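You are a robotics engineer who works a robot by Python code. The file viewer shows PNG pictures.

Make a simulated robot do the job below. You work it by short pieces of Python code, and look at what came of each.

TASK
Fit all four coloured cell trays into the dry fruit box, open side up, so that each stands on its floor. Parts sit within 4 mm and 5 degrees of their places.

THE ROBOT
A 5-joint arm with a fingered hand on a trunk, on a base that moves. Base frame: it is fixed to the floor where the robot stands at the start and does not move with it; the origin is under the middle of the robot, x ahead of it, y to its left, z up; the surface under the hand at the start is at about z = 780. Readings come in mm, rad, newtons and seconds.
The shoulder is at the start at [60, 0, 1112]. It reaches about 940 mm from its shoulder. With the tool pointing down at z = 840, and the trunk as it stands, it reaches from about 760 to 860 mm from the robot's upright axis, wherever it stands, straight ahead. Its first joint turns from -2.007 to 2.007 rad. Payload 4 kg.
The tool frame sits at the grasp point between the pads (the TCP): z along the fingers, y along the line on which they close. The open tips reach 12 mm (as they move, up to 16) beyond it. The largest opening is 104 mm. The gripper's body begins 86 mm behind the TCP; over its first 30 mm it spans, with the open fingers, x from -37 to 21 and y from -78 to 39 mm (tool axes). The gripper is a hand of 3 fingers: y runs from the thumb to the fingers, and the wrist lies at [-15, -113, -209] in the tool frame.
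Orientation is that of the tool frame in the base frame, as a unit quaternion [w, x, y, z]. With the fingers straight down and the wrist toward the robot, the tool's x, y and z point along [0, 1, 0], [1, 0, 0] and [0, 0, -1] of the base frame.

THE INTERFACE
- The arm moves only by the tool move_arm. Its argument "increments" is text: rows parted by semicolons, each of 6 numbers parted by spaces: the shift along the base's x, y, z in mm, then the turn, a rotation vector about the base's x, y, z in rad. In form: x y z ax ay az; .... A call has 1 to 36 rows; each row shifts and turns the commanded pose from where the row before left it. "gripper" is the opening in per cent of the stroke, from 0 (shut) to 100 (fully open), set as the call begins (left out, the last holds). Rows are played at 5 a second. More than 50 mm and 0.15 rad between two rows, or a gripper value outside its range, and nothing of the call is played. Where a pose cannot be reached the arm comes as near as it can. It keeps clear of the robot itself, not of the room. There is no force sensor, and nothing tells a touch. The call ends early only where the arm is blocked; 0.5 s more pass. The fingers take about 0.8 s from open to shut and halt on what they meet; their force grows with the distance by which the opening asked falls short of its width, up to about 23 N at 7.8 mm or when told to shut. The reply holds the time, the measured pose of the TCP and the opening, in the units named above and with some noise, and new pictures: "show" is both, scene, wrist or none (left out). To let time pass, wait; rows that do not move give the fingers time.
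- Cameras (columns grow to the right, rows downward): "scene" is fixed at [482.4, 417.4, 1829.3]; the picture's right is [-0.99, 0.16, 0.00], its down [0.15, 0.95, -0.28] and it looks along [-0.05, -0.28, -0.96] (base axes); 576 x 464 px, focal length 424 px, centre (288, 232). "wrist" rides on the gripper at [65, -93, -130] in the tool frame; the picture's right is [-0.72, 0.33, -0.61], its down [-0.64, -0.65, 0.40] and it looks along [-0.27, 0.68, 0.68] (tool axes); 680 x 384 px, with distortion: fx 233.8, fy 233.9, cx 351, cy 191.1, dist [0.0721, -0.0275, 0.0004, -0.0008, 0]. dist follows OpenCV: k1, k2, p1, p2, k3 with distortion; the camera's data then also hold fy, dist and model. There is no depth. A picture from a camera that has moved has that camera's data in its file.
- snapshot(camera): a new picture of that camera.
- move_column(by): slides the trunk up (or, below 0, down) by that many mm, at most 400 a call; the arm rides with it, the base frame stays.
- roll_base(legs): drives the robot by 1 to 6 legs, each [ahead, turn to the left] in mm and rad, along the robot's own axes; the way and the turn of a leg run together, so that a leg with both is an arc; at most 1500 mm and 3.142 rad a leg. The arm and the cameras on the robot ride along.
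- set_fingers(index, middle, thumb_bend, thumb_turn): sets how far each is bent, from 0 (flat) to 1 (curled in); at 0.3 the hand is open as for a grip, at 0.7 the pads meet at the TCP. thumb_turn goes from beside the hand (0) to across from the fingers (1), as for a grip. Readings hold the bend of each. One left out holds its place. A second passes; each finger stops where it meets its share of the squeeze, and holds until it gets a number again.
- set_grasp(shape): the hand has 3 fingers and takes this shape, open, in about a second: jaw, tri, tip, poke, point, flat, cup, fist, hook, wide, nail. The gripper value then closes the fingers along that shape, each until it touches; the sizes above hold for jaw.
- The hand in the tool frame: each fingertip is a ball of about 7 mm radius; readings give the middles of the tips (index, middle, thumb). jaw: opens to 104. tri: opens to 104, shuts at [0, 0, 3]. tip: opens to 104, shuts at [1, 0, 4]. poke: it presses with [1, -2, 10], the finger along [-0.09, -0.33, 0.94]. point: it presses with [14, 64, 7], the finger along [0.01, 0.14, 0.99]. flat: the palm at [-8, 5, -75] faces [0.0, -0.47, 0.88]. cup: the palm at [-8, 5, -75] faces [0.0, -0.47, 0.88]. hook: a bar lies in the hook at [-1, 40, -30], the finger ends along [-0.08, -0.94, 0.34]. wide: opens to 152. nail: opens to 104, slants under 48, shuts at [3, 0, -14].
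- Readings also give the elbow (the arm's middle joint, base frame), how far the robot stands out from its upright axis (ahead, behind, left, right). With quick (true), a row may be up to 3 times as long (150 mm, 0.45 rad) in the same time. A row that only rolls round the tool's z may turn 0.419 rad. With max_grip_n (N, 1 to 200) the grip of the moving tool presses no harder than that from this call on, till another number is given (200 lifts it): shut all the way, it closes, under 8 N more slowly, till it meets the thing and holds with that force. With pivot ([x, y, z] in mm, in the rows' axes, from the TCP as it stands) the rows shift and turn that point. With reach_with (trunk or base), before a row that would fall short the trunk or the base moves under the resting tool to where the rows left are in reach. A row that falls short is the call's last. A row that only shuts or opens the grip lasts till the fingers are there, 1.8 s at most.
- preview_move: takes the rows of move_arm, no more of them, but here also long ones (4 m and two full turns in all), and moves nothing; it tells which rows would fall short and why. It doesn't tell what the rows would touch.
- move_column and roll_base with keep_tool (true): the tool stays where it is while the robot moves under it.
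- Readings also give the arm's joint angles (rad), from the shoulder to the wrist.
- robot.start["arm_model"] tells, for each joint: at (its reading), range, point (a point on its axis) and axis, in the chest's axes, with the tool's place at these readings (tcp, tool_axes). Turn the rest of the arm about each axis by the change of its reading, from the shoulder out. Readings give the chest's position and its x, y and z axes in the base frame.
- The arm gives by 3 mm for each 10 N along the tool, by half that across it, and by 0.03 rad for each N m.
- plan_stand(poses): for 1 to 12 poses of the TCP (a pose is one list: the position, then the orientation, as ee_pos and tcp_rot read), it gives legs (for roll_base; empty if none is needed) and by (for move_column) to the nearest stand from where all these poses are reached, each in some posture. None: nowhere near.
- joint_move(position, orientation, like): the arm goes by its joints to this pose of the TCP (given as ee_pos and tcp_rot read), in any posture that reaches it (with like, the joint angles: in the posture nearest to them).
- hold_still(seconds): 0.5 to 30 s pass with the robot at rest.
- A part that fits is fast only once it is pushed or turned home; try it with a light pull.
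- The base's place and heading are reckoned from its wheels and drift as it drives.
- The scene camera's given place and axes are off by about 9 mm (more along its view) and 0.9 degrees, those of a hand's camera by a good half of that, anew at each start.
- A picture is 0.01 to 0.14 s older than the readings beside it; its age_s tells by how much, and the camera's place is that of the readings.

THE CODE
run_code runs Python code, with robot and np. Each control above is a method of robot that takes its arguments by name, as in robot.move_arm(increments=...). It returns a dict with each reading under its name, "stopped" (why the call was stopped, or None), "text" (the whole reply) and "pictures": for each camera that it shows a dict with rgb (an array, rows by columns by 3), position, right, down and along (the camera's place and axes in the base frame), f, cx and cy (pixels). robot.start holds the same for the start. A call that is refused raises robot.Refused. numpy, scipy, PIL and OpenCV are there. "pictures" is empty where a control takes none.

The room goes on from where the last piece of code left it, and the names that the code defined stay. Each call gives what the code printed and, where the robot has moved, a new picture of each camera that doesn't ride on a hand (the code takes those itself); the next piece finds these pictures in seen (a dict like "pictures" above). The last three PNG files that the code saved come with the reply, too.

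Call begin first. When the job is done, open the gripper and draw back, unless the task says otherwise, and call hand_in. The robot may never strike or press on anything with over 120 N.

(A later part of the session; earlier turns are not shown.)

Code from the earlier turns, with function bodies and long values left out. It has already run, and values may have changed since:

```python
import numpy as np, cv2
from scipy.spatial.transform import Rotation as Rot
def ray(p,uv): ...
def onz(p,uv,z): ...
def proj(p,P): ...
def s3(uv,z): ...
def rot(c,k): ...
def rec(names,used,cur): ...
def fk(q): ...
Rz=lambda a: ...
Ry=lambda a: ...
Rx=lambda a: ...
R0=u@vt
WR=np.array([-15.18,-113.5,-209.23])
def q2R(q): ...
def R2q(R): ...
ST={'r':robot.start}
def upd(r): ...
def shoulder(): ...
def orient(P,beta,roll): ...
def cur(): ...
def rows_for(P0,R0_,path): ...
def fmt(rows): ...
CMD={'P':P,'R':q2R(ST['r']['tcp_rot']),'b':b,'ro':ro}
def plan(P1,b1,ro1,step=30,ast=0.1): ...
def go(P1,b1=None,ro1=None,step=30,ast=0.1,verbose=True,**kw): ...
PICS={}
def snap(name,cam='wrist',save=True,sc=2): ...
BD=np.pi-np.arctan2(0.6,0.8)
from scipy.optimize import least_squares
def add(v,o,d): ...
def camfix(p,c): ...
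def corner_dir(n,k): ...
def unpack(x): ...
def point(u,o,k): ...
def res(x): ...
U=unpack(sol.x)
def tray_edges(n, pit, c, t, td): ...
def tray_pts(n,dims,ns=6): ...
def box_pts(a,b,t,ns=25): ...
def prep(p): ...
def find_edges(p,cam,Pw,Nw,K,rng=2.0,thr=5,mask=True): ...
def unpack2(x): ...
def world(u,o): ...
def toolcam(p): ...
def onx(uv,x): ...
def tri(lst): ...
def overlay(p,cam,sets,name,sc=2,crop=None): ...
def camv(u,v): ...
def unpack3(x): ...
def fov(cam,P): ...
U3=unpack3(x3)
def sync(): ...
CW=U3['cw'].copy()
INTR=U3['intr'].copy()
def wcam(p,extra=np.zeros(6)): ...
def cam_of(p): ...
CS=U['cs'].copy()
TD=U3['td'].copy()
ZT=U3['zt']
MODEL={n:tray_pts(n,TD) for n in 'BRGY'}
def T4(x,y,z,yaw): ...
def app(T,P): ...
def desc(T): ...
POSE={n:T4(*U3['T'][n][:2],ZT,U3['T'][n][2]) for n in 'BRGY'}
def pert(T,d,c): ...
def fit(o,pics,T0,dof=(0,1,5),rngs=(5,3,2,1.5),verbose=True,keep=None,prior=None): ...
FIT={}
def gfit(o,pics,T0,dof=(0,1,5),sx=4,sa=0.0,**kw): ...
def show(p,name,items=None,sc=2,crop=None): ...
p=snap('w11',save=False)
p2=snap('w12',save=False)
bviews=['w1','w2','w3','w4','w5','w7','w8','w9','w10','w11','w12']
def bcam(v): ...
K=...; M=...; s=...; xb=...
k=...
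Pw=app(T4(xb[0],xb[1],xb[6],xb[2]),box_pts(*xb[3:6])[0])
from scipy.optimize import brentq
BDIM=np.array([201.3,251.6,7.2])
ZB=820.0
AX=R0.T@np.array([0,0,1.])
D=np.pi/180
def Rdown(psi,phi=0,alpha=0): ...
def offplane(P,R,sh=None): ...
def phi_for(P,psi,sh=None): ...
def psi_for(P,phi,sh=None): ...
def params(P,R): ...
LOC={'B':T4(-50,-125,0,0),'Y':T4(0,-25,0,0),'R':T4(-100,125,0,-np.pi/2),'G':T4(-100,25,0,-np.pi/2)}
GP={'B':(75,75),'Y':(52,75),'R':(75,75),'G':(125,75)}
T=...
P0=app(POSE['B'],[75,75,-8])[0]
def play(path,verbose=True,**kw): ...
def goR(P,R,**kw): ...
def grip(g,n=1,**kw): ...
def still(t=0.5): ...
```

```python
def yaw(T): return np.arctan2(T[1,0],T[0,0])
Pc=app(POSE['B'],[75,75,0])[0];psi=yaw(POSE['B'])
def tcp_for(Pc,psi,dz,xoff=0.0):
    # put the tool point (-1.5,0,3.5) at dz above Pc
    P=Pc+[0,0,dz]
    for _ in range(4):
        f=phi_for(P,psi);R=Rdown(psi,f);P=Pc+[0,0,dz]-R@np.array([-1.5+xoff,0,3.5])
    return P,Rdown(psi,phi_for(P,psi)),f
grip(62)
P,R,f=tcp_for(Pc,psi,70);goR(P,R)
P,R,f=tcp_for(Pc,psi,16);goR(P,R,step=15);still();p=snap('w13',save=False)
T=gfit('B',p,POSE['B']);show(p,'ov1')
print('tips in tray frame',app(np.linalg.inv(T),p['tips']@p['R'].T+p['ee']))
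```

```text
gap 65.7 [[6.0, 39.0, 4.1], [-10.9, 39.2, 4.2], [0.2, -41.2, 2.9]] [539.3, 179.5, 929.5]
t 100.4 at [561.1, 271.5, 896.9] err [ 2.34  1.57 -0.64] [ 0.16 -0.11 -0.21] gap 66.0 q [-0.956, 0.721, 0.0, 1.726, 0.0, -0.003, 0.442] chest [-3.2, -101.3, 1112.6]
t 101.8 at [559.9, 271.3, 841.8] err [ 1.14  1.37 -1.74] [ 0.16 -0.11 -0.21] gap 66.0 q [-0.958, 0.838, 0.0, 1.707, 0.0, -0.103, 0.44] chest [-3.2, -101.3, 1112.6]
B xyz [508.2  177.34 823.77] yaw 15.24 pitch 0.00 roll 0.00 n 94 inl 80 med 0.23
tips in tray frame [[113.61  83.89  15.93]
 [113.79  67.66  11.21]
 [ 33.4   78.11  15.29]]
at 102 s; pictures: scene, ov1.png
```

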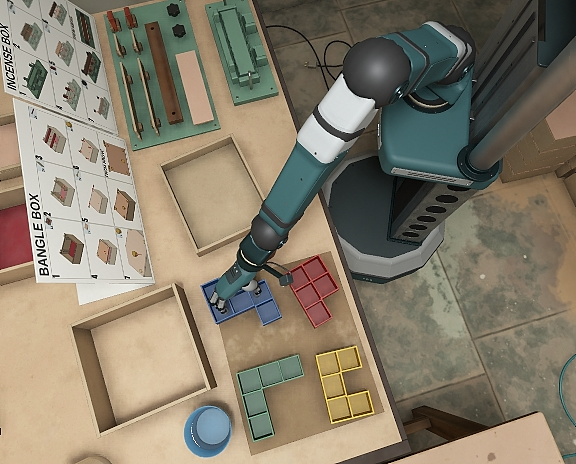

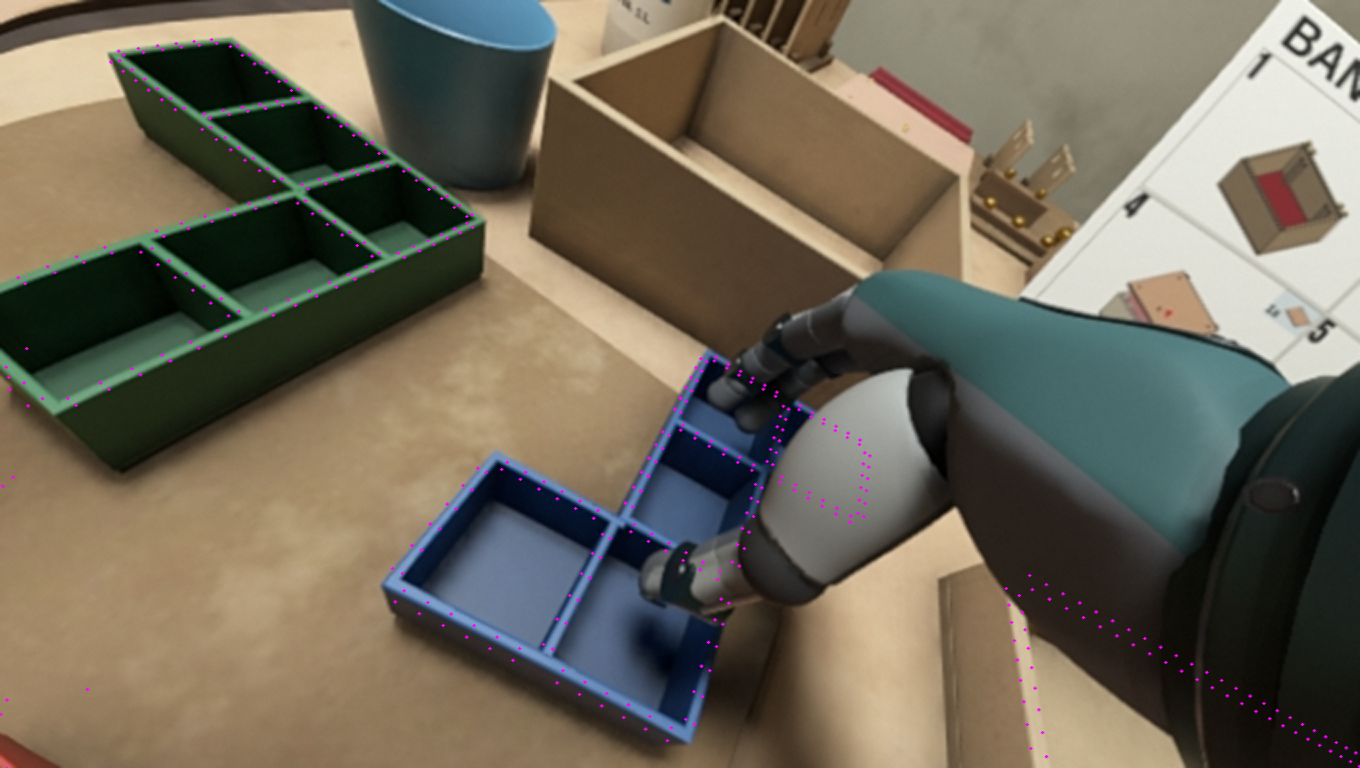

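```python
P,R,f=tcp_for(Pc,psi,-11);goR(P,R,step=8)
grip(0,n=6,max_grip_n=3)
still();p=snap('w14',save=False)
T=gfit('B',p,POSE['B'],dof=range(6),sx=2);show(p,'ov1',{'B':T})
print('tips in tray frame',app(np.linalg.inv(T),p['tips']@p['R'].T+p['ee']))
```

```text
t 103.5 at [560.0, 270.7, 816.9] err [1.24 0.77 0.36] [ 0.16 -0.11 -0.21] gap 66.0 q [-0.956, 0.899, 0.0, 1.686, 0.0, -0.141, 0.44] chest [-3.2, -101.3, 1112.6]
gap 49.7 [[5.8, 29.9, 3.1], [-10.2, 31.1, 4.1], [0.5, -34.4, 2.7]] [560.0, 270.6, 816.7]
B xyz [507.67 177.49 823.91] yaw 15.42 pitch 1.53 roll 0.22 n 87 inl 80 med 0.13
tips in tray frame [[105.42  82.08  -6.02]
 [106.71  66.94 -11.27]
 [ 41.16  77.16  -8.95]]
at 106 s; pictures: scene, ov1.png
```

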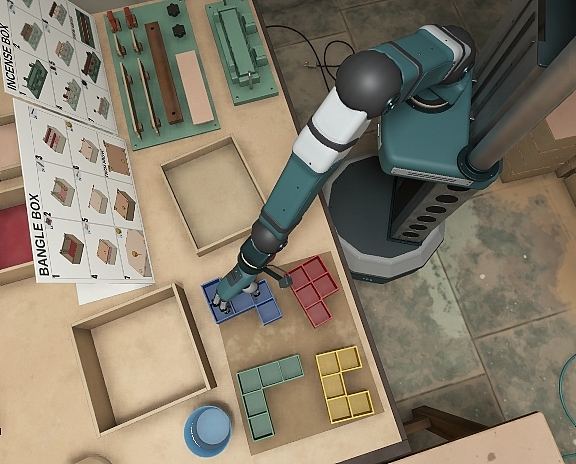

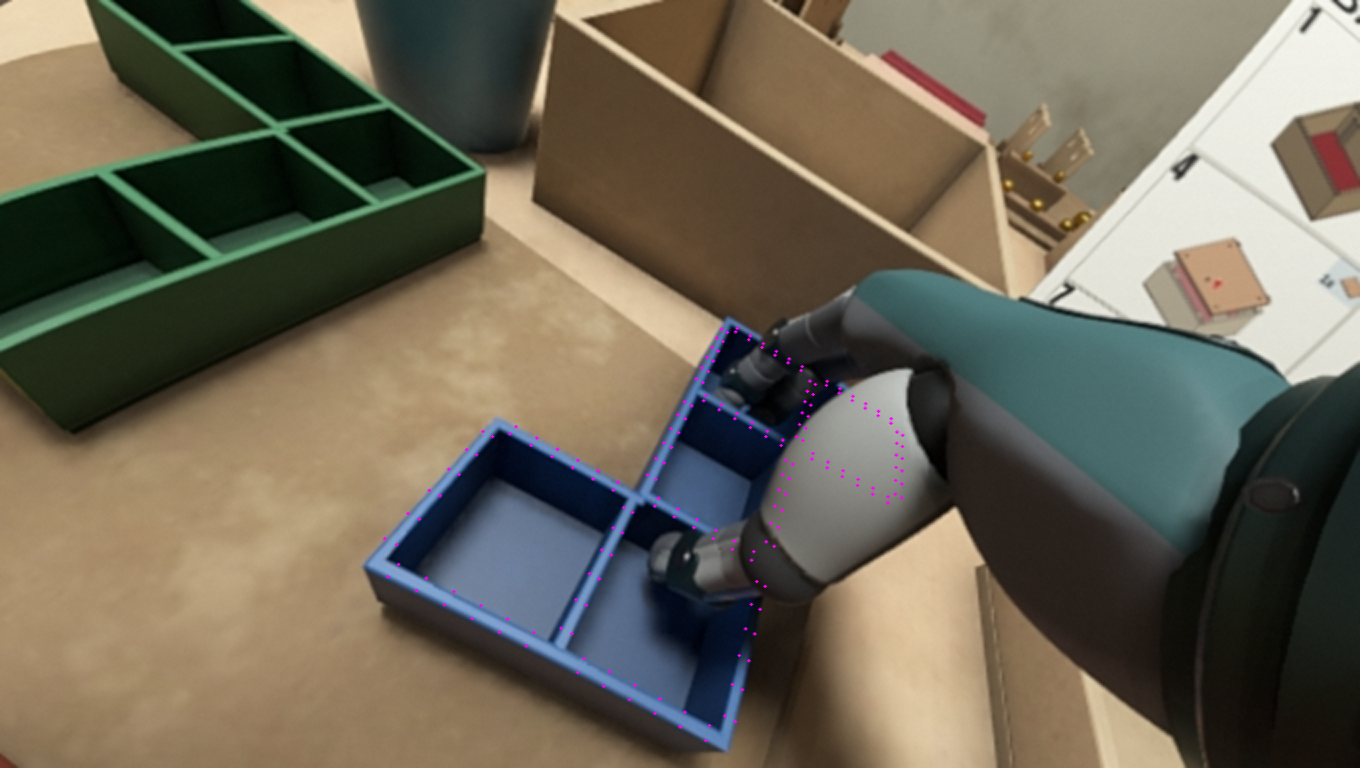

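```python
def twist(Pc0,psi0,Pc1,psi1,dz,n):
    path=[]
    for k in range(1,n+1):
        t=k/n;P,R,f=tcp_for(Pc0+(Pc1-Pc0)*t,psi0+(psi1-psi0)*t,dz);path.append((P,R))
    return path
psi1=32*D
play(twist(Pc,psi,Pc,psi1,-11,10));still();p=snap('w15',save=False)
c=app(T,[75,75,0])[0]
T=gfit('B',p,pert(T,np.r_[0,0,0,0,0,psi1-psi],c),dof=range(6),sx=2,sa=0.04);show(p,'ov1',{'B':T})
print('tips in tray frame',app(np.linalg.inv(T),p['tips']@p['R'].T+p['ee']),app(T,[75,75,0]))
```

```text
t 108.4 at [558.4, 272.2, 817.2] err [0.2  1.64 0.86] [ 0.1  -0.2   0.04] gap 49.8 chest z 1112.6
B xyz [531.8  167.26 826.42] yaw 30.24 pitch 0.39 roll -0.53 n 81 inl 72 med 0.16
tips in tray frame [[105.76  84.26 -10.3 ]
 [106.38  67.32 -11.71]
 [ 41.63  77.62 -10.56]] [[558.82 269.81 825.21]]
at 109 s; pictures: scene, ov1.png
```

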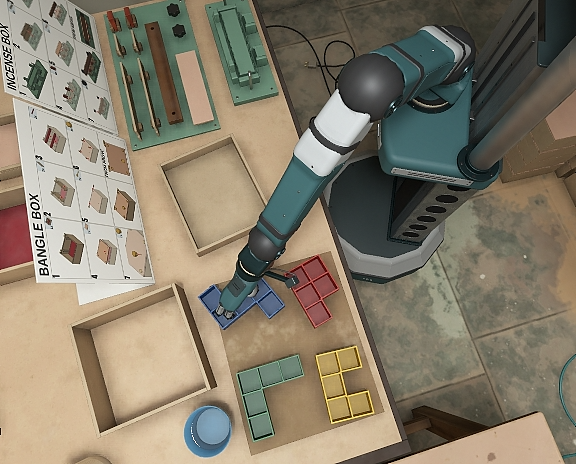

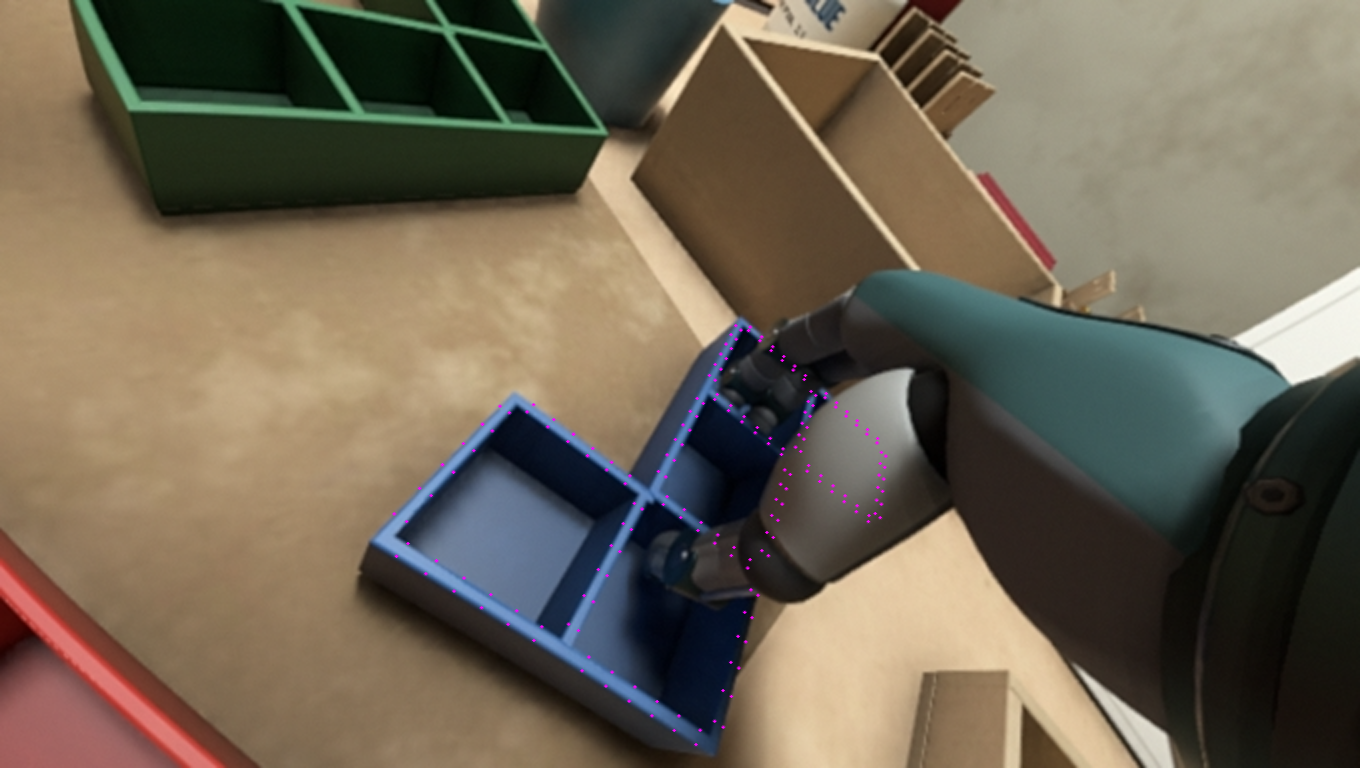

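```python
psi2=51*D
play(twist(Pc,psi1,Pc,psi2,-11,11));grip(62,n=2);still();p=snap('w16',save=False)
c=app(T,[75,75,0])[0]
T=gfit('B',p,pert(T,np.r_[0,0,0,0,0,psi2-psi1],c),dof=range(6),sx=2,sa=0.04);show(p,'ov1',{'B':T})
print('tips in tray frame',app(np.linalg.inv(T),p['tips']@p['R'].T+p['ee']),app(T,[75,75,0]))
```

```text
t 111.6 at [557.7, 272.3, 816.3] err [0.45 1.52 0.36] [ 0.18 -0.24  0.19] gap 49.6 chest z 1112.6
gap 65.4 [[6.0, 41.4, 3.6], [-11.0, 38.8, 2.6], [-0.6, -39.5, 3.2]] [558.0, 272.3, 816.1]
B xyz [569.17 164.07 824.34] yaw 49.90 pitch -0.01 roll 0.13 n 74 inl 66 med 0.16
tips in tray frame [[114.28  83.93 -14.12]
 [114.63  67.83  -8.85]
 [ 36.13  76.18 -11.59]] [[560.12 269.75 824.53]]
at 113 s; pictures: scene, ov1.png
```

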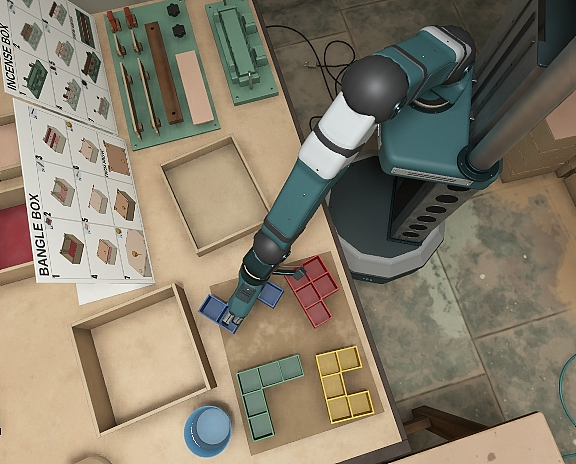

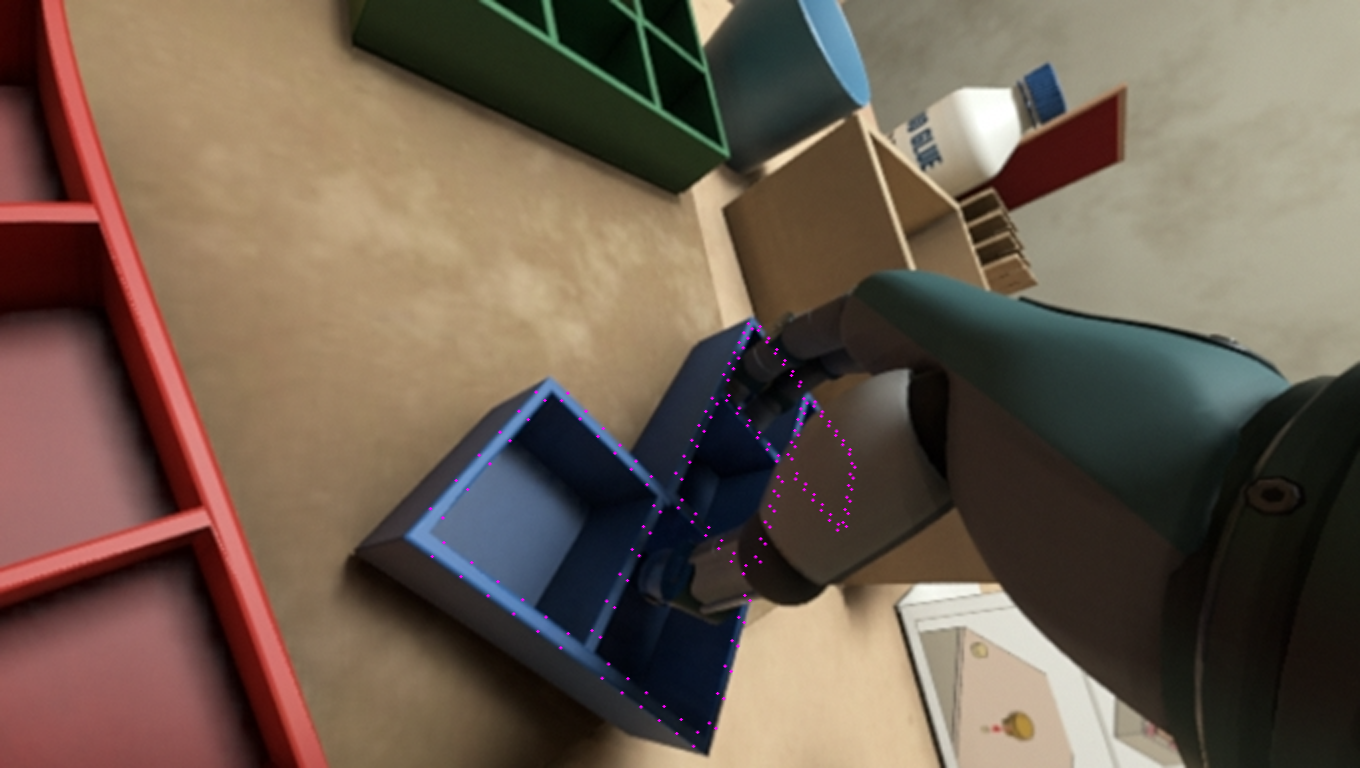

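```python
POSE['B']=T
def toolT(p):
    T=np.eye(4);T[:3,:3]=p['R'];T[:3,3]=p['ee'];return T
Pc=app(T,[75,75,0])[0];Pc[2]=ZT;Pc[:2]-=[0.8,0.0]
P,R,f=tcp_for(Pc,49.2*D,-13);goR(P,R,step=5)
grip(0,n=4,max_grip_n=14);still();p=snap('w17',save=False)
T=gfit('B',p,T,dof=range(6),sx=1.5);H=np.linalg.inv(toolT(p))@T
print('tips in tray frame',app(np.linalg.inv(T),p['tips']@p['R'].T+p['ee']))
go(CMD['P']+[0,0,25],step=6);still();p=snap('w18',save=False)
T=gfit('B',p,toolT(p)@H,dof=range(6),sx=1.5);H=np.linalg.inv(toolT(p))@T;show(p,'ov1',{'B':T})
print('tips in tray frame',app(np.linalg.inv(T),p['tips']@p['R'].T+p['ee']))
```

```text
t 113.8 at [558.0, 271.6, 813.8] err [ 0.22  0.52 -0.19] [ 0.08 -0.02 -0.28] gap 64.8 q [-0.995, 0.906, 0.0, 1.623, 0.0, -0.051, -0.255] chest [-3.2, -101.3, 1112.6]
gap 47.1 [[6.2, 29.7, 3.8], [-11.3, 30.0, 3.7], [-0.8, -33.2, 2.5]] [558.3, 271.8, 814.2]
B xyz [568.47 164.37 824.22] yaw 49.54 pitch 0.16 roll 0.07 n 77 inl 71 med 0.14
tips in tray frame [[104.94  82.71 -14.45]
 [105.07  65.45 -11.59]
 [ 41.97  76.55 -12.44]]
t 117.5 at [558.2, 273.0, 838.8] err [ 0.42  1.92 -0.19] [ 0.06 -0.02 -0.05] gap 47.0 q [-0.995, 0.852, 0.0, 1.637, 0.0, -0.012, -0.255] chest [-3.1, -101.2, 1112.6]
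B xyz [569.49 164.29 847.61] yaw 49.66 pitch 0.28 roll 1.19 n 76 inl 70 med 0.15
tips in tray frame [[105.44  83.85 -14.92]
 [105.56  66.65 -11.72]
 [ 42.47  77.77 -12.79]]
at 118 s; pictures: scene, ov1.png
```

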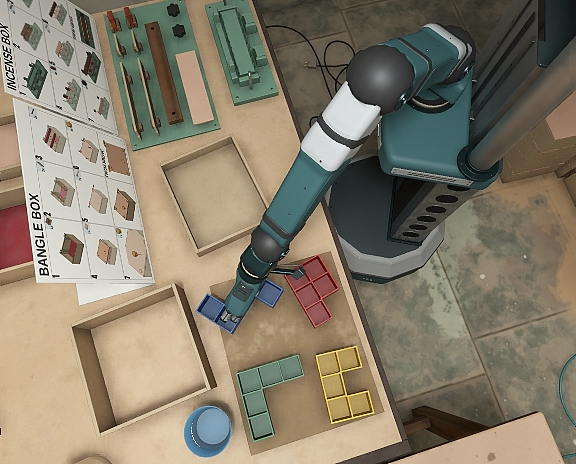

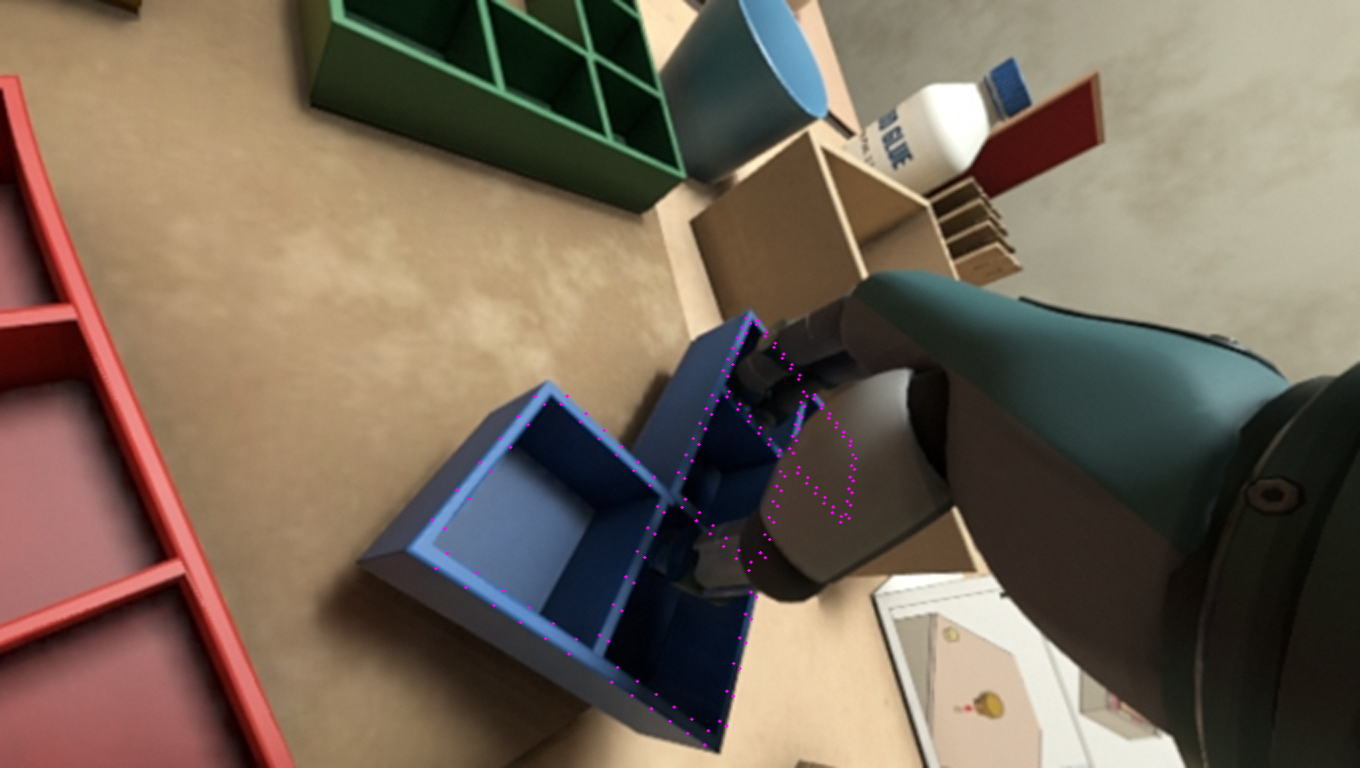

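```python
def pose_for(n,Tt,H,wyaw=0.0,sh=None):
    # tray pose wanted -> reachable tool pose; misfit taken as roll about box x (and a share as yaw)
    c=app(Tt,np.r_[GP[n],-38])[0];ax=POSE['box'][:3,0]
    def mk(t): return pert(Tt,np.r_[0,0,0,ax*t*(1-wyaw)+np.array([0,0,1.])*t*wyaw*SG],c)@np.linalg.inv(H)
    def g(t): M=mk(t);return offplane(M[:3,3],M[:3,:3],sh)
    t=brentq(g,-0.5,0.5);M=mk(t);return M[:3,3],M[:3,:3],t
SG=1
def target(n,dx=0,dy=0,dz=0,dyaw=0):
    # dz: rim above box rim
    L=LOC[n].copy();c=app(L,np.r_[GP[n],0])[0]
    return POSE['box']@pert(L,np.r_[dx,dy,dz,0,0,dyaw],c)
def inbox(n,T,B=None):
    B=POSE['box'] if B is None else B
    M=np.linalg.inv(B)@T;Dm=M@np.linalg.inv(LOC[n]);g=np.r_[GP[n],0]
    d=app(M,g)[0]-app(LOC[n],g)[0];db=app(M,g+[0,0,-38])[0]-app(LOC[n],g+[0,0,-38])[0]
    e=Rot.from_matrix(Dm[:3,:3]).as_euler('ZYX',degrees=True)
    print(n,'in box: top d',d,'bottom d',db[:2],'yaw %.2f pitch %.2f roll %.2f'%tuple(e));return d,e
go(CMD['P']+[0,0,60],step=12)
P,R,t=pose_for('B',target('B',-4,4,80),H);print('misfit',t/D)
goR(P,R,step=20);still()
P,R,t=pose_for('B',target('B',-4,4,50),H);goR(P,R,step=10);still();p=snap('w19',save=False)
T=gfit('B',p,toolT(p)@H,dof=range(6),sx=1.5);H=np.linalg.inv(toolT(p))@T
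Bx=gfit('box',p,POSE['box'],sx=1.5)
inbox('B',T);inbox('B',T,Bx);show(p,'ov1',{'B':T,'box':Bx})
```

```text
t 119.6 at [558.6, 270.8, 899.5] err [ 0.82 -0.28  0.51] [ 0.18 -0.06 -0.16] gap 47.0 q [-0.995, 0.728, 0.0, 1.66, 0.0, 0.091, -0.257] chest [-3.1, -101.2, 1112.6]
misfit 2.0132709376672984
t 123.4 at [622.7, -58.9, 890.7] err [ 2.14 -0.25  0.85] [0.1  0.22 0.02] gap 47.0 q [-0.442, 0.606, 0.0, 1.93, 0.0, -0.058, -0.232] chest [-3.1, -101.5, 1112.6]
t 124.9 at [621.6, -58.1, 860.4] err [1.03 0.56 0.55] [0.02 0.12 0.03] gap 47.0 q [-0.442, 0.675, 0.0, 1.927, 0.0, -0.124, -0.234] chest [-3.1, -101.3, 1112.6]
B xyz [ 571.59 -154.19  867.3 ] yaw 16.95 pitch -0.06 roll 1.75 n 78 inl 73 med 0.13
box xyz [589.35 -22.95 820.  ] yaw 16.87 pitch 0.00 roll 0.00 n 72 inl 47 med 0.37
B in box: top d [-3.03  4.58 49.66] bottom d [-3.    5.74] yaw 0.12 pitch -0.06 roll 1.75
B in box: top d [-5.19  4.63 49.66] bottom d [-5.16  5.79] yaw 0.08 pitch -0.06 roll 1.75
at 125 s; pictures: scene, ov1.png
```

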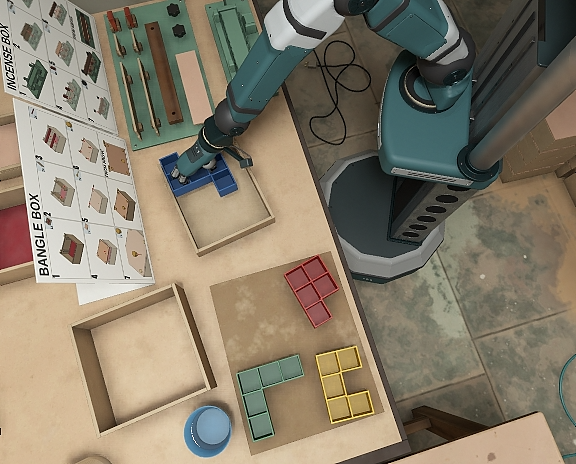

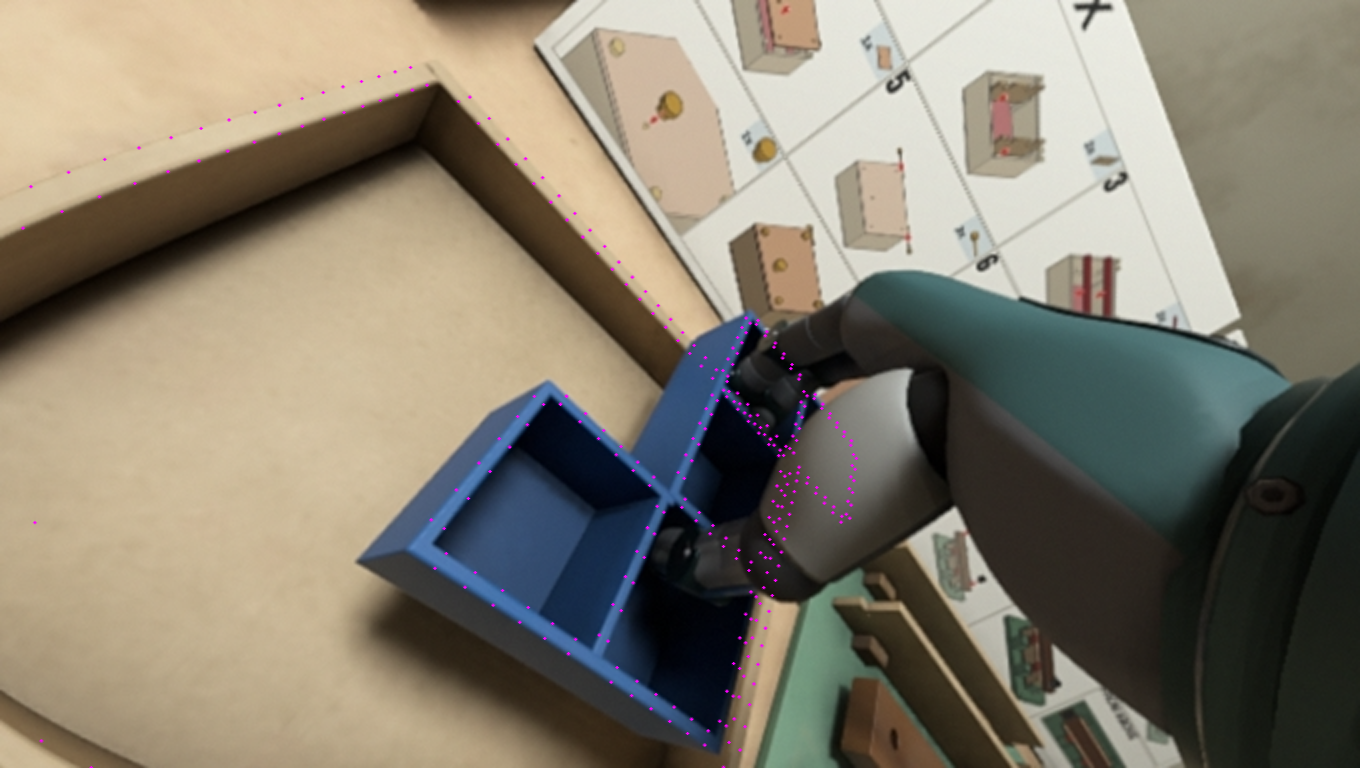

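```python
P,R,t=pose_for('B',target('B',-4,3.5,25),H);goR(P,R,step=5);still();p=snap('w20',save=False)
T=gfit('B',p,toolT(p)@H,dof=range(6),sx=1.5);inbox('B',T)
P,R,t=pose_for('B',target('B',-4,3.5,6),H);goR(P,R,step=4);still();p=snap('w21',save=False)
T=gfit('B',p,toolT(p)@H,dof=range(6),sx=1.5);inbox('B',T)
Bx=gfit('box',p,POSE['box'],dof=(0,1,2,5),sx=1.5);inbox('B',T,Bx)
show(p,'ov1',{'B':T,'box':Bx})
```

```text
t 126.9 at [621.3, -60.5, 836.2] err [0.09 0.08 0.38] [-0.03 -0.22 -0.03] gap 47.0 q [-0.438, 0.73, 0.0, 1.916, 0.0, -0.171, -0.236] chest [-3.2, -101.4, 1112.6]
B xyz [ 571.45 -156.55  844.23] yaw 16.85 pitch -0.04 roll 1.75 n 74 inl 66 med 0.11
B in box: top d [-3.73  2.23 26.57] bottom d [-3.7   3.39] yaw 0.02 pitch -0.04 roll 1.75
t 128.7 at [620.3, -60.0, 817.1] err [-0.91  0.58  0.28] [ 0.11 -0.04 -0.13] gap 47.0 q [-0.438, 0.778, 0.0, 1.906, 0.0, -0.208, -0.236] chest [-3.1, -101.4, 1112.6]
B xyz [ 570.97 -155.36  825.42] yaw 16.80 pitch 0.09 roll 1.75 n 72 inl 65 med 0.13
B in box: top d [-3.76  3.45  7.59] bottom d [-3.82  4.61] yaw -0.03 pitch 0.09 roll 1.75
box xyz [586.22 -20.68 818.86] yaw 16.98 pitch 0.00 roll 0.00 n 30 inl 30 med 0.07
B in box: top d [-3.67  0.38  8.73] bottom d [-3.73  1.54] yaw -0.17 pitch 0.09 roll 1.75
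at 129 s; pictures: scene, ov1.png
```

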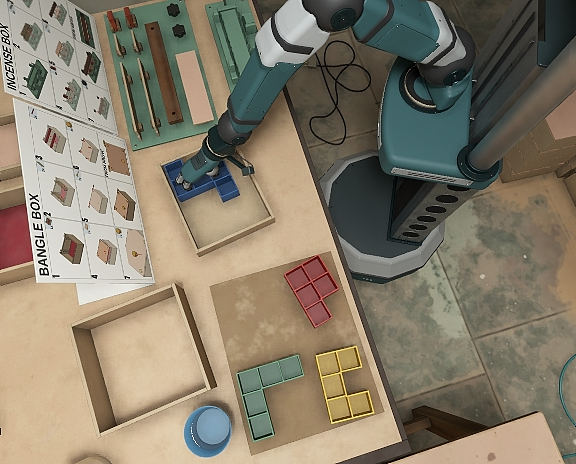

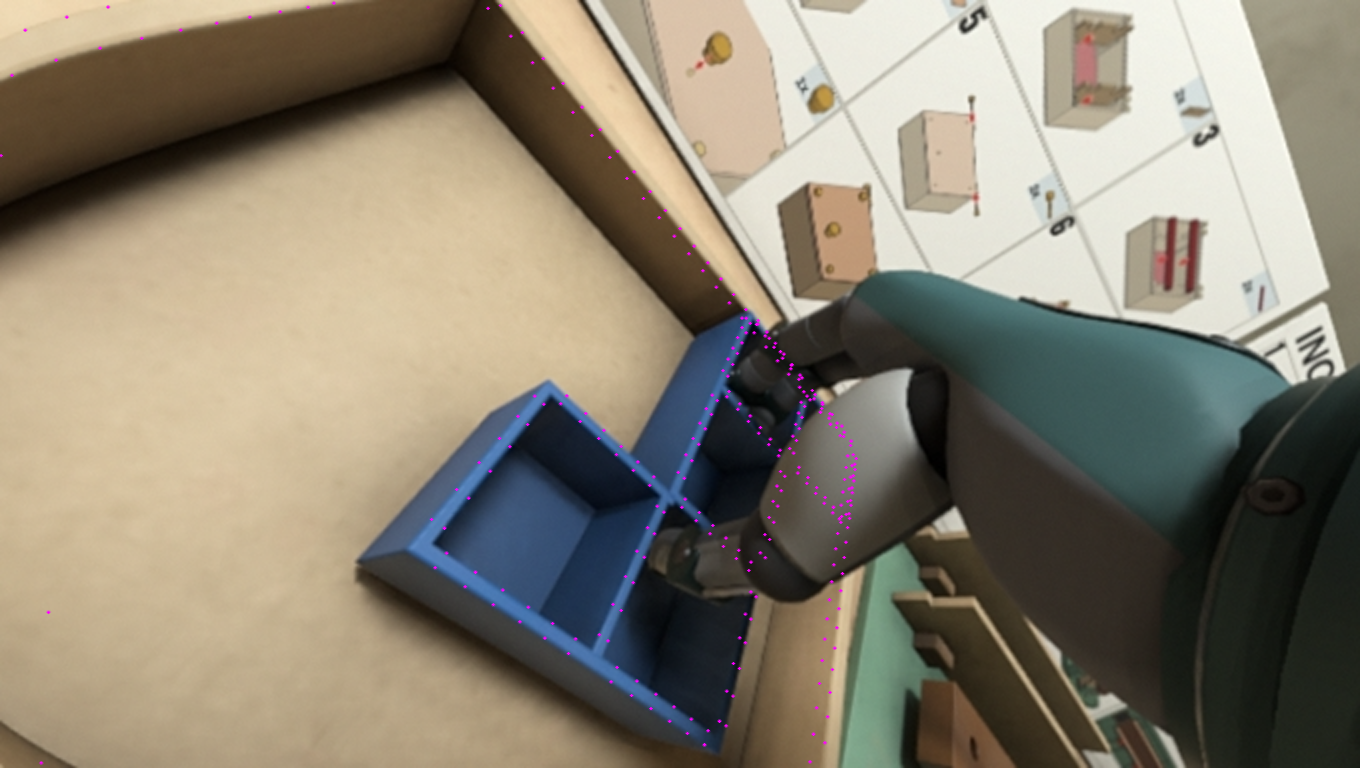

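```python
for k in range(2):
    go(CMD['P']+[0,0,-2.2],step=2,max_grip_n=6);still();p=snap('w22',save=False)
    T=gfit('B',p,toolT(p)@H,dof=range(6),sx=1.5);d,e=inbox('B',T)
    if abs(e[2])<0.7: break
```

```text
t 130.1 at [622.0, -60.6, 814.7] err [ 0.79 -0.02  0.08] [ 0.11 -0.04 -0.12] gap 47.7 q [-0.438, 0.787, 0.0, 1.899, 0.0, -0.209, -0.236] chest [-3.1, -101.3, 1112.7]
B xyz [ 571.85 -155.07  825.14] yaw 16.40 pitch -0.00 roll -0.11 n 73 inl 67 med 0.11
B in box: top d [-2.33  2.98  5.  ] bottom d [-2.33  2.91] yaw -0.43 pitch -0.00 roll -0.11
at 131 s; pictures: scene
```

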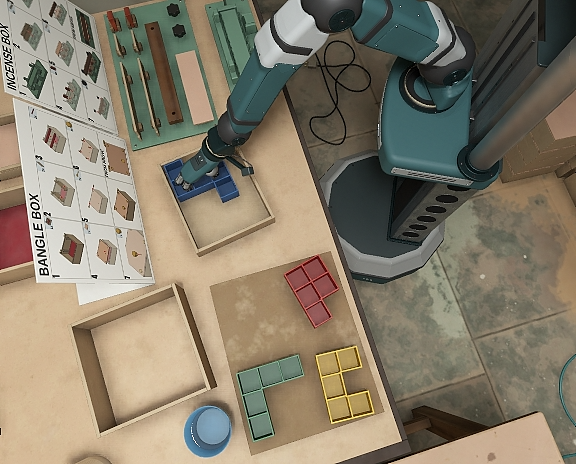

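```python
POSE['B']=T
grip(62,n=2,max_grip_n=14)
go(CMD['P']+[0,0,50],step=10)
grip(25)
cal=[]
def calshot(name,P,b,ro,save=False):
    go(P,b,ro,verbose=False);still(0.8);p=snap(name,save=save);cal.append(name);return p
calshot('c1',[560,-100,880],BD,0)
calshot('c2',[600,-130,890],np.pi,0)
calshot('c3',[600,-90,960],np.pi,0.3)
calshot('c4',[560,-60,900],np.pi,1.2)
calshot('c5',[600,20,900],np.pi,-1.3)
calshot('c6',[560,40,900],np.pi,2.6)
calshot('c7',[520,-60,960],BD+0.2,0.3)
for v in cal:
    p=PICS[v];Bx=gfit('box',p,POSE['box'],dof=range(6),sx=1.5)
show(PICS['c2'],'ov1');show(PICS['c4'],'ov2');show(PICS['c6'],'ov3')
```

```text
gap 64.6 [[6.2, 38.4, 4.5], [-10.7, 39.2, 4.3], [-0.6, -41.5, 3.4]] [622.0, -60.6, 814.9]
t 133.1 at [621.1, -61.1, 865.2] err [-0.11 -0.52  0.58] [-0.12 -0.15  0.04] gap 64.6 q [-0.438, 0.665, 0.0, 1.929, 0.0, -0.117, -0.236] chest [-3.4, -101.5, 1112.6]
gap 24.9 [[6.1, 18.4, 3.7], [-11.5, 19.8, 4.3], [-0.2, -17.2, 2.3]] [621.6, -61.0, 865.1]
box xyz [589.62 -23.64 821.23] yaw 16.75 pitch -0.15 roll -0.40 n 122 inl 102 med 0.19
box xyz [588.5  -23.34 820.17] yaw 16.67 pitch -0.39 roll 0.14 n 143 inl 119 med 0.21
box xyz [586.1  -23.18 820.16] yaw 16.79 pitch -0.26 roll -0.18 n 150 inl 129 med 0.20
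box xyz [585.96 -23.24 820.31] yaw 16.82 pitch -0.04 roll 0.01 n 145 inl 123 med 0.19
box xyz [586.34 -23.34 820.45] yaw 16.98 pitch -0.19 roll -0.83 n 146 inl 115 med 0.19
box xyz [587.34 -24.41 820.39] yaw 16.88 pitch 0.01 roll 0.06 n 139 inl 123 med 0.16
box xyz [587.64 -21.52 819.49] yaw 16.78 pitch -1.07 roll -0.30 n 140 inl 126 med 0.19
at 167 s; pictures: scene, ov1.png, ov2.png, ov3.png
```

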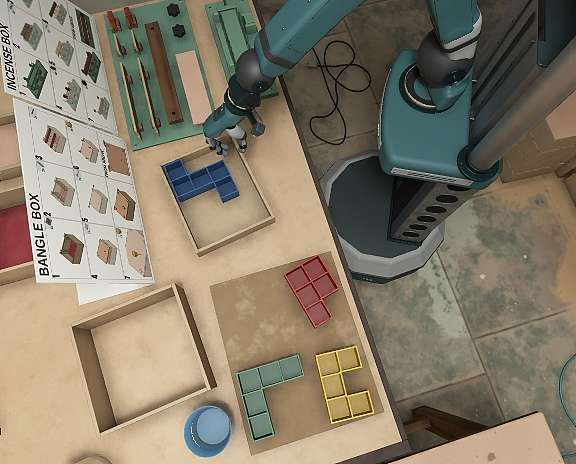

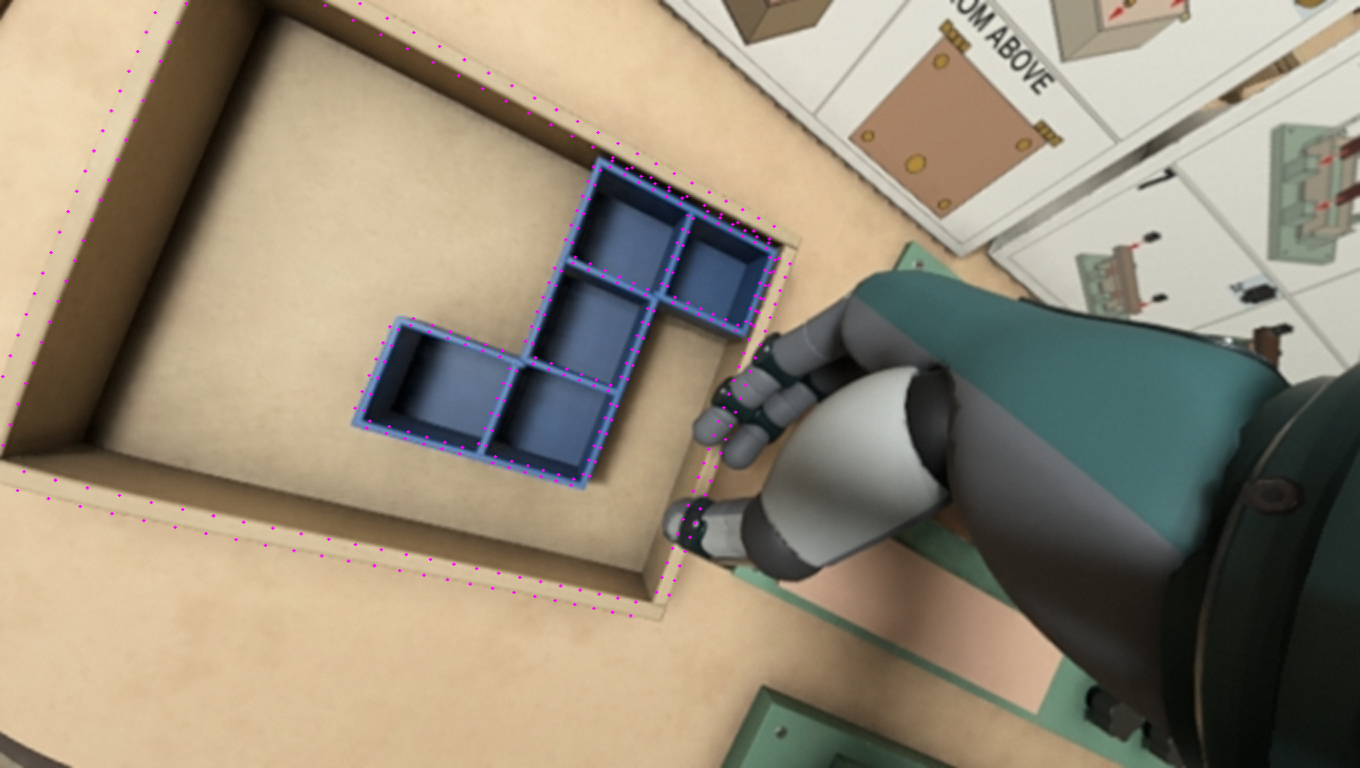

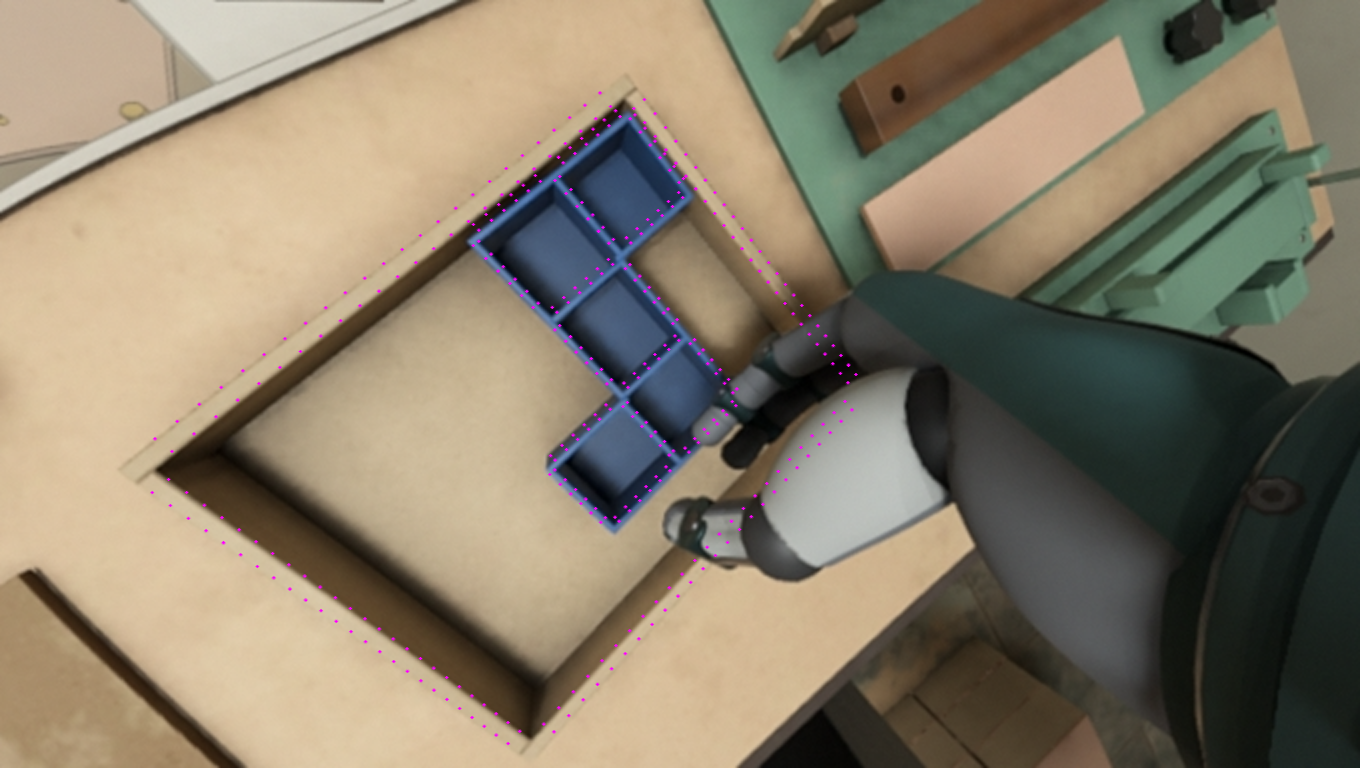

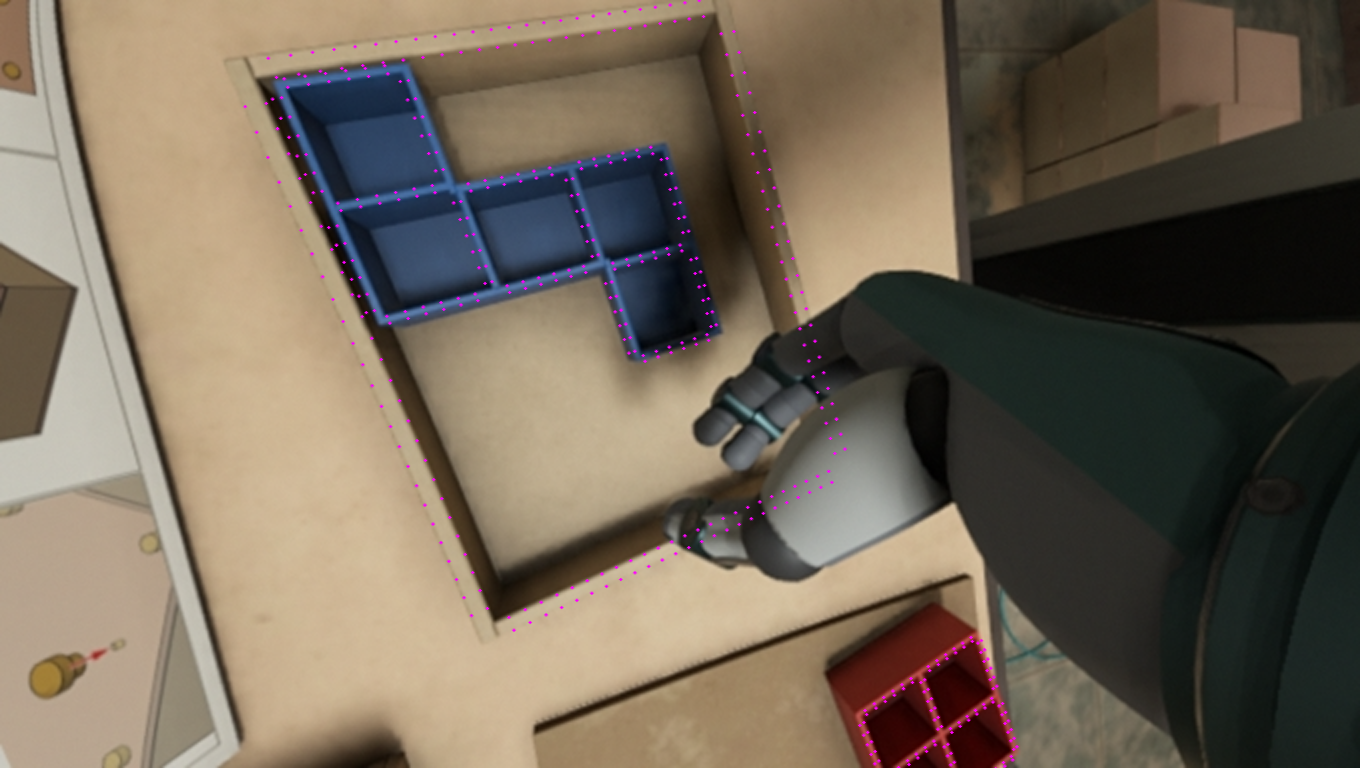

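```python
for k in range(4):
    q=robot.snapshot(camera='wrist')['pictures']['wrist'];print(q['position'],np.round(q['along'],4).tolist(),np.round(q['right'],4).tolist())
Ts={}
for v in cal:
    p=PICS[v];Ts[v]=gfit('B',p,POSE['box']@pert(LOC['B'],np.r_[-4,3,4.5,0,0,0],np.zeros(3)),dof=(0,1,2,5),sx=1.5,verbose=False);print(v,app(Ts[v],[75,75,0]),yaw(Ts[v])/D,FIT)
POSE['B']=Ts['c3']
def calib(viewobjs,sdv=(0.5,0.002),iters=(3,2,1.5),free_dims=True):
    global CW
    vs=list(viewobjs);os_=sorted(set(o for v in vs for o in viewobjs[v]))
    def un(x):
        return x[:6],x[6:9],{o:x[9+4*i:13+4*i] for i,o in enumerate(os_)},{v:x[9+4*len(os_)+6*i:15+4*len(os_)+6*i] for i,v in enumerate(vs)}
    x=np.r_[np.zeros(6),BDIM,np.concatenate([np.r_[POSE[o][:3,3],yaw(POSE[o])] for o in os_]),np.zeros(6*len(vs))]
    def mod(o,bd): return box_pts(*bd) if o=='box' else MODEL[o]
    for rng in iters:
        dc,bd,po,dv=un(x);M=[]
        for v in vs:
            cam=wcam(PICS[v],dc+dv[v])
            for o in viewobjs[v]:
                P,N,K=mod(o,bd);T=T4(*po[o])
                with np.errstate(all='ignore'): ok,e,n2=find_edges(PICS[v],cam,app(T,P),N@T[:3,:3].T,K,rng=rng,thr=8)
                ok&=fov(cam,app(T,P))
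                if ok.sum()>5: M.append((v,o,ok,e[ok],n2[ok]))
        def f(x):
            dc,bd,po,dv=un(x);cams={v:wcam(PICS[v],dc+dv[v]) for v in vs};W={o:app(T4(*po[o]),mod(o,bd)[0]) for o in os_}
            r=[((proj(cams[v],W[o][ok])-e)*n2).sum(1)/0.4 for v,o,ok,e,n2 in M]
            r=np.concatenate(r);r=np.sign(r)*np.sqrt(np.log1p(r*r))*0.4
            return np.concatenate([r]+[dv[v]/np.r_[[sdv[0]]*3,[sdv[1]]*3] for v in vs]+[dc/np.r_[3,3,3,.01,.01,.01]])
        x=least_squares(f,x,x_scale='jac',max_nfev=25).x
    return un(x)
vo={v:['box','B'] for v in cal};vo['c6']=['box','B','R'];vo['w13']=['G'];vo['w14']=['G'];vo['w12']=['R']
dc,bd,po,dv=calib(vo)
print('dc',dc[:3],dc[3:]/D,'bd',bd)
for o in po: print(o,po[o][:3],po[o][3]/D)
for v in dv: print(v,dv[v][:3],dv[v][3:]/D)
```

```text
[ 467.6   -1.5 1113. ] [0.4781, -0.2591, -0.8391] [0.2937, -0.8533, 0.4308]
[ 467.6   -1.5 1113. ] [0.4781, -0.2591, -0.8391] [0.2937, -0.8533, 0.4308]
[ 467.6   -1.5 1113. ] [0.4781, -0.2591, -0.8391] [0.2937, -0.8533, 0.4308]
[ 467.6   -1.5 1113. ] [0.4781, -0.2591, -0.8391] [0.2937, -0.8533, 0.4308]
Traceback (most recent call last):
  File "code27", line 6, in <module>
    p=PICS[v];Ts[v]=gfit('B',p,POSE['box']@pert(LOC['B'],np.r_[-4,3,4.5,0,0,0],np.zeros(3)),dof=(0,1,2,5),sx=1.5,verbose=False);print(v,app(Ts[v],[75,75,0]),yaw(Ts[v])/D,FIT)
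                    ~~~~^^^^^^^^^^^^^^^^^^^^^^^^^^^^^^^^^^^^^^^^^^^^^^^^^^^^^^^^^^^^^^^^^^^^^^^^^^^^^^^^^^^^^^^^^^^^^^^^^^^^^^^
  File "code15", line 45, in gfit
    return fit(o,pics,best[1],dof,rngs=(1.5,),**kw)
                      ~~~~^^^
TypeError: 'NoneType' object is not subscriptable
at 167 s; pictures: none, as the robot has not moved
```

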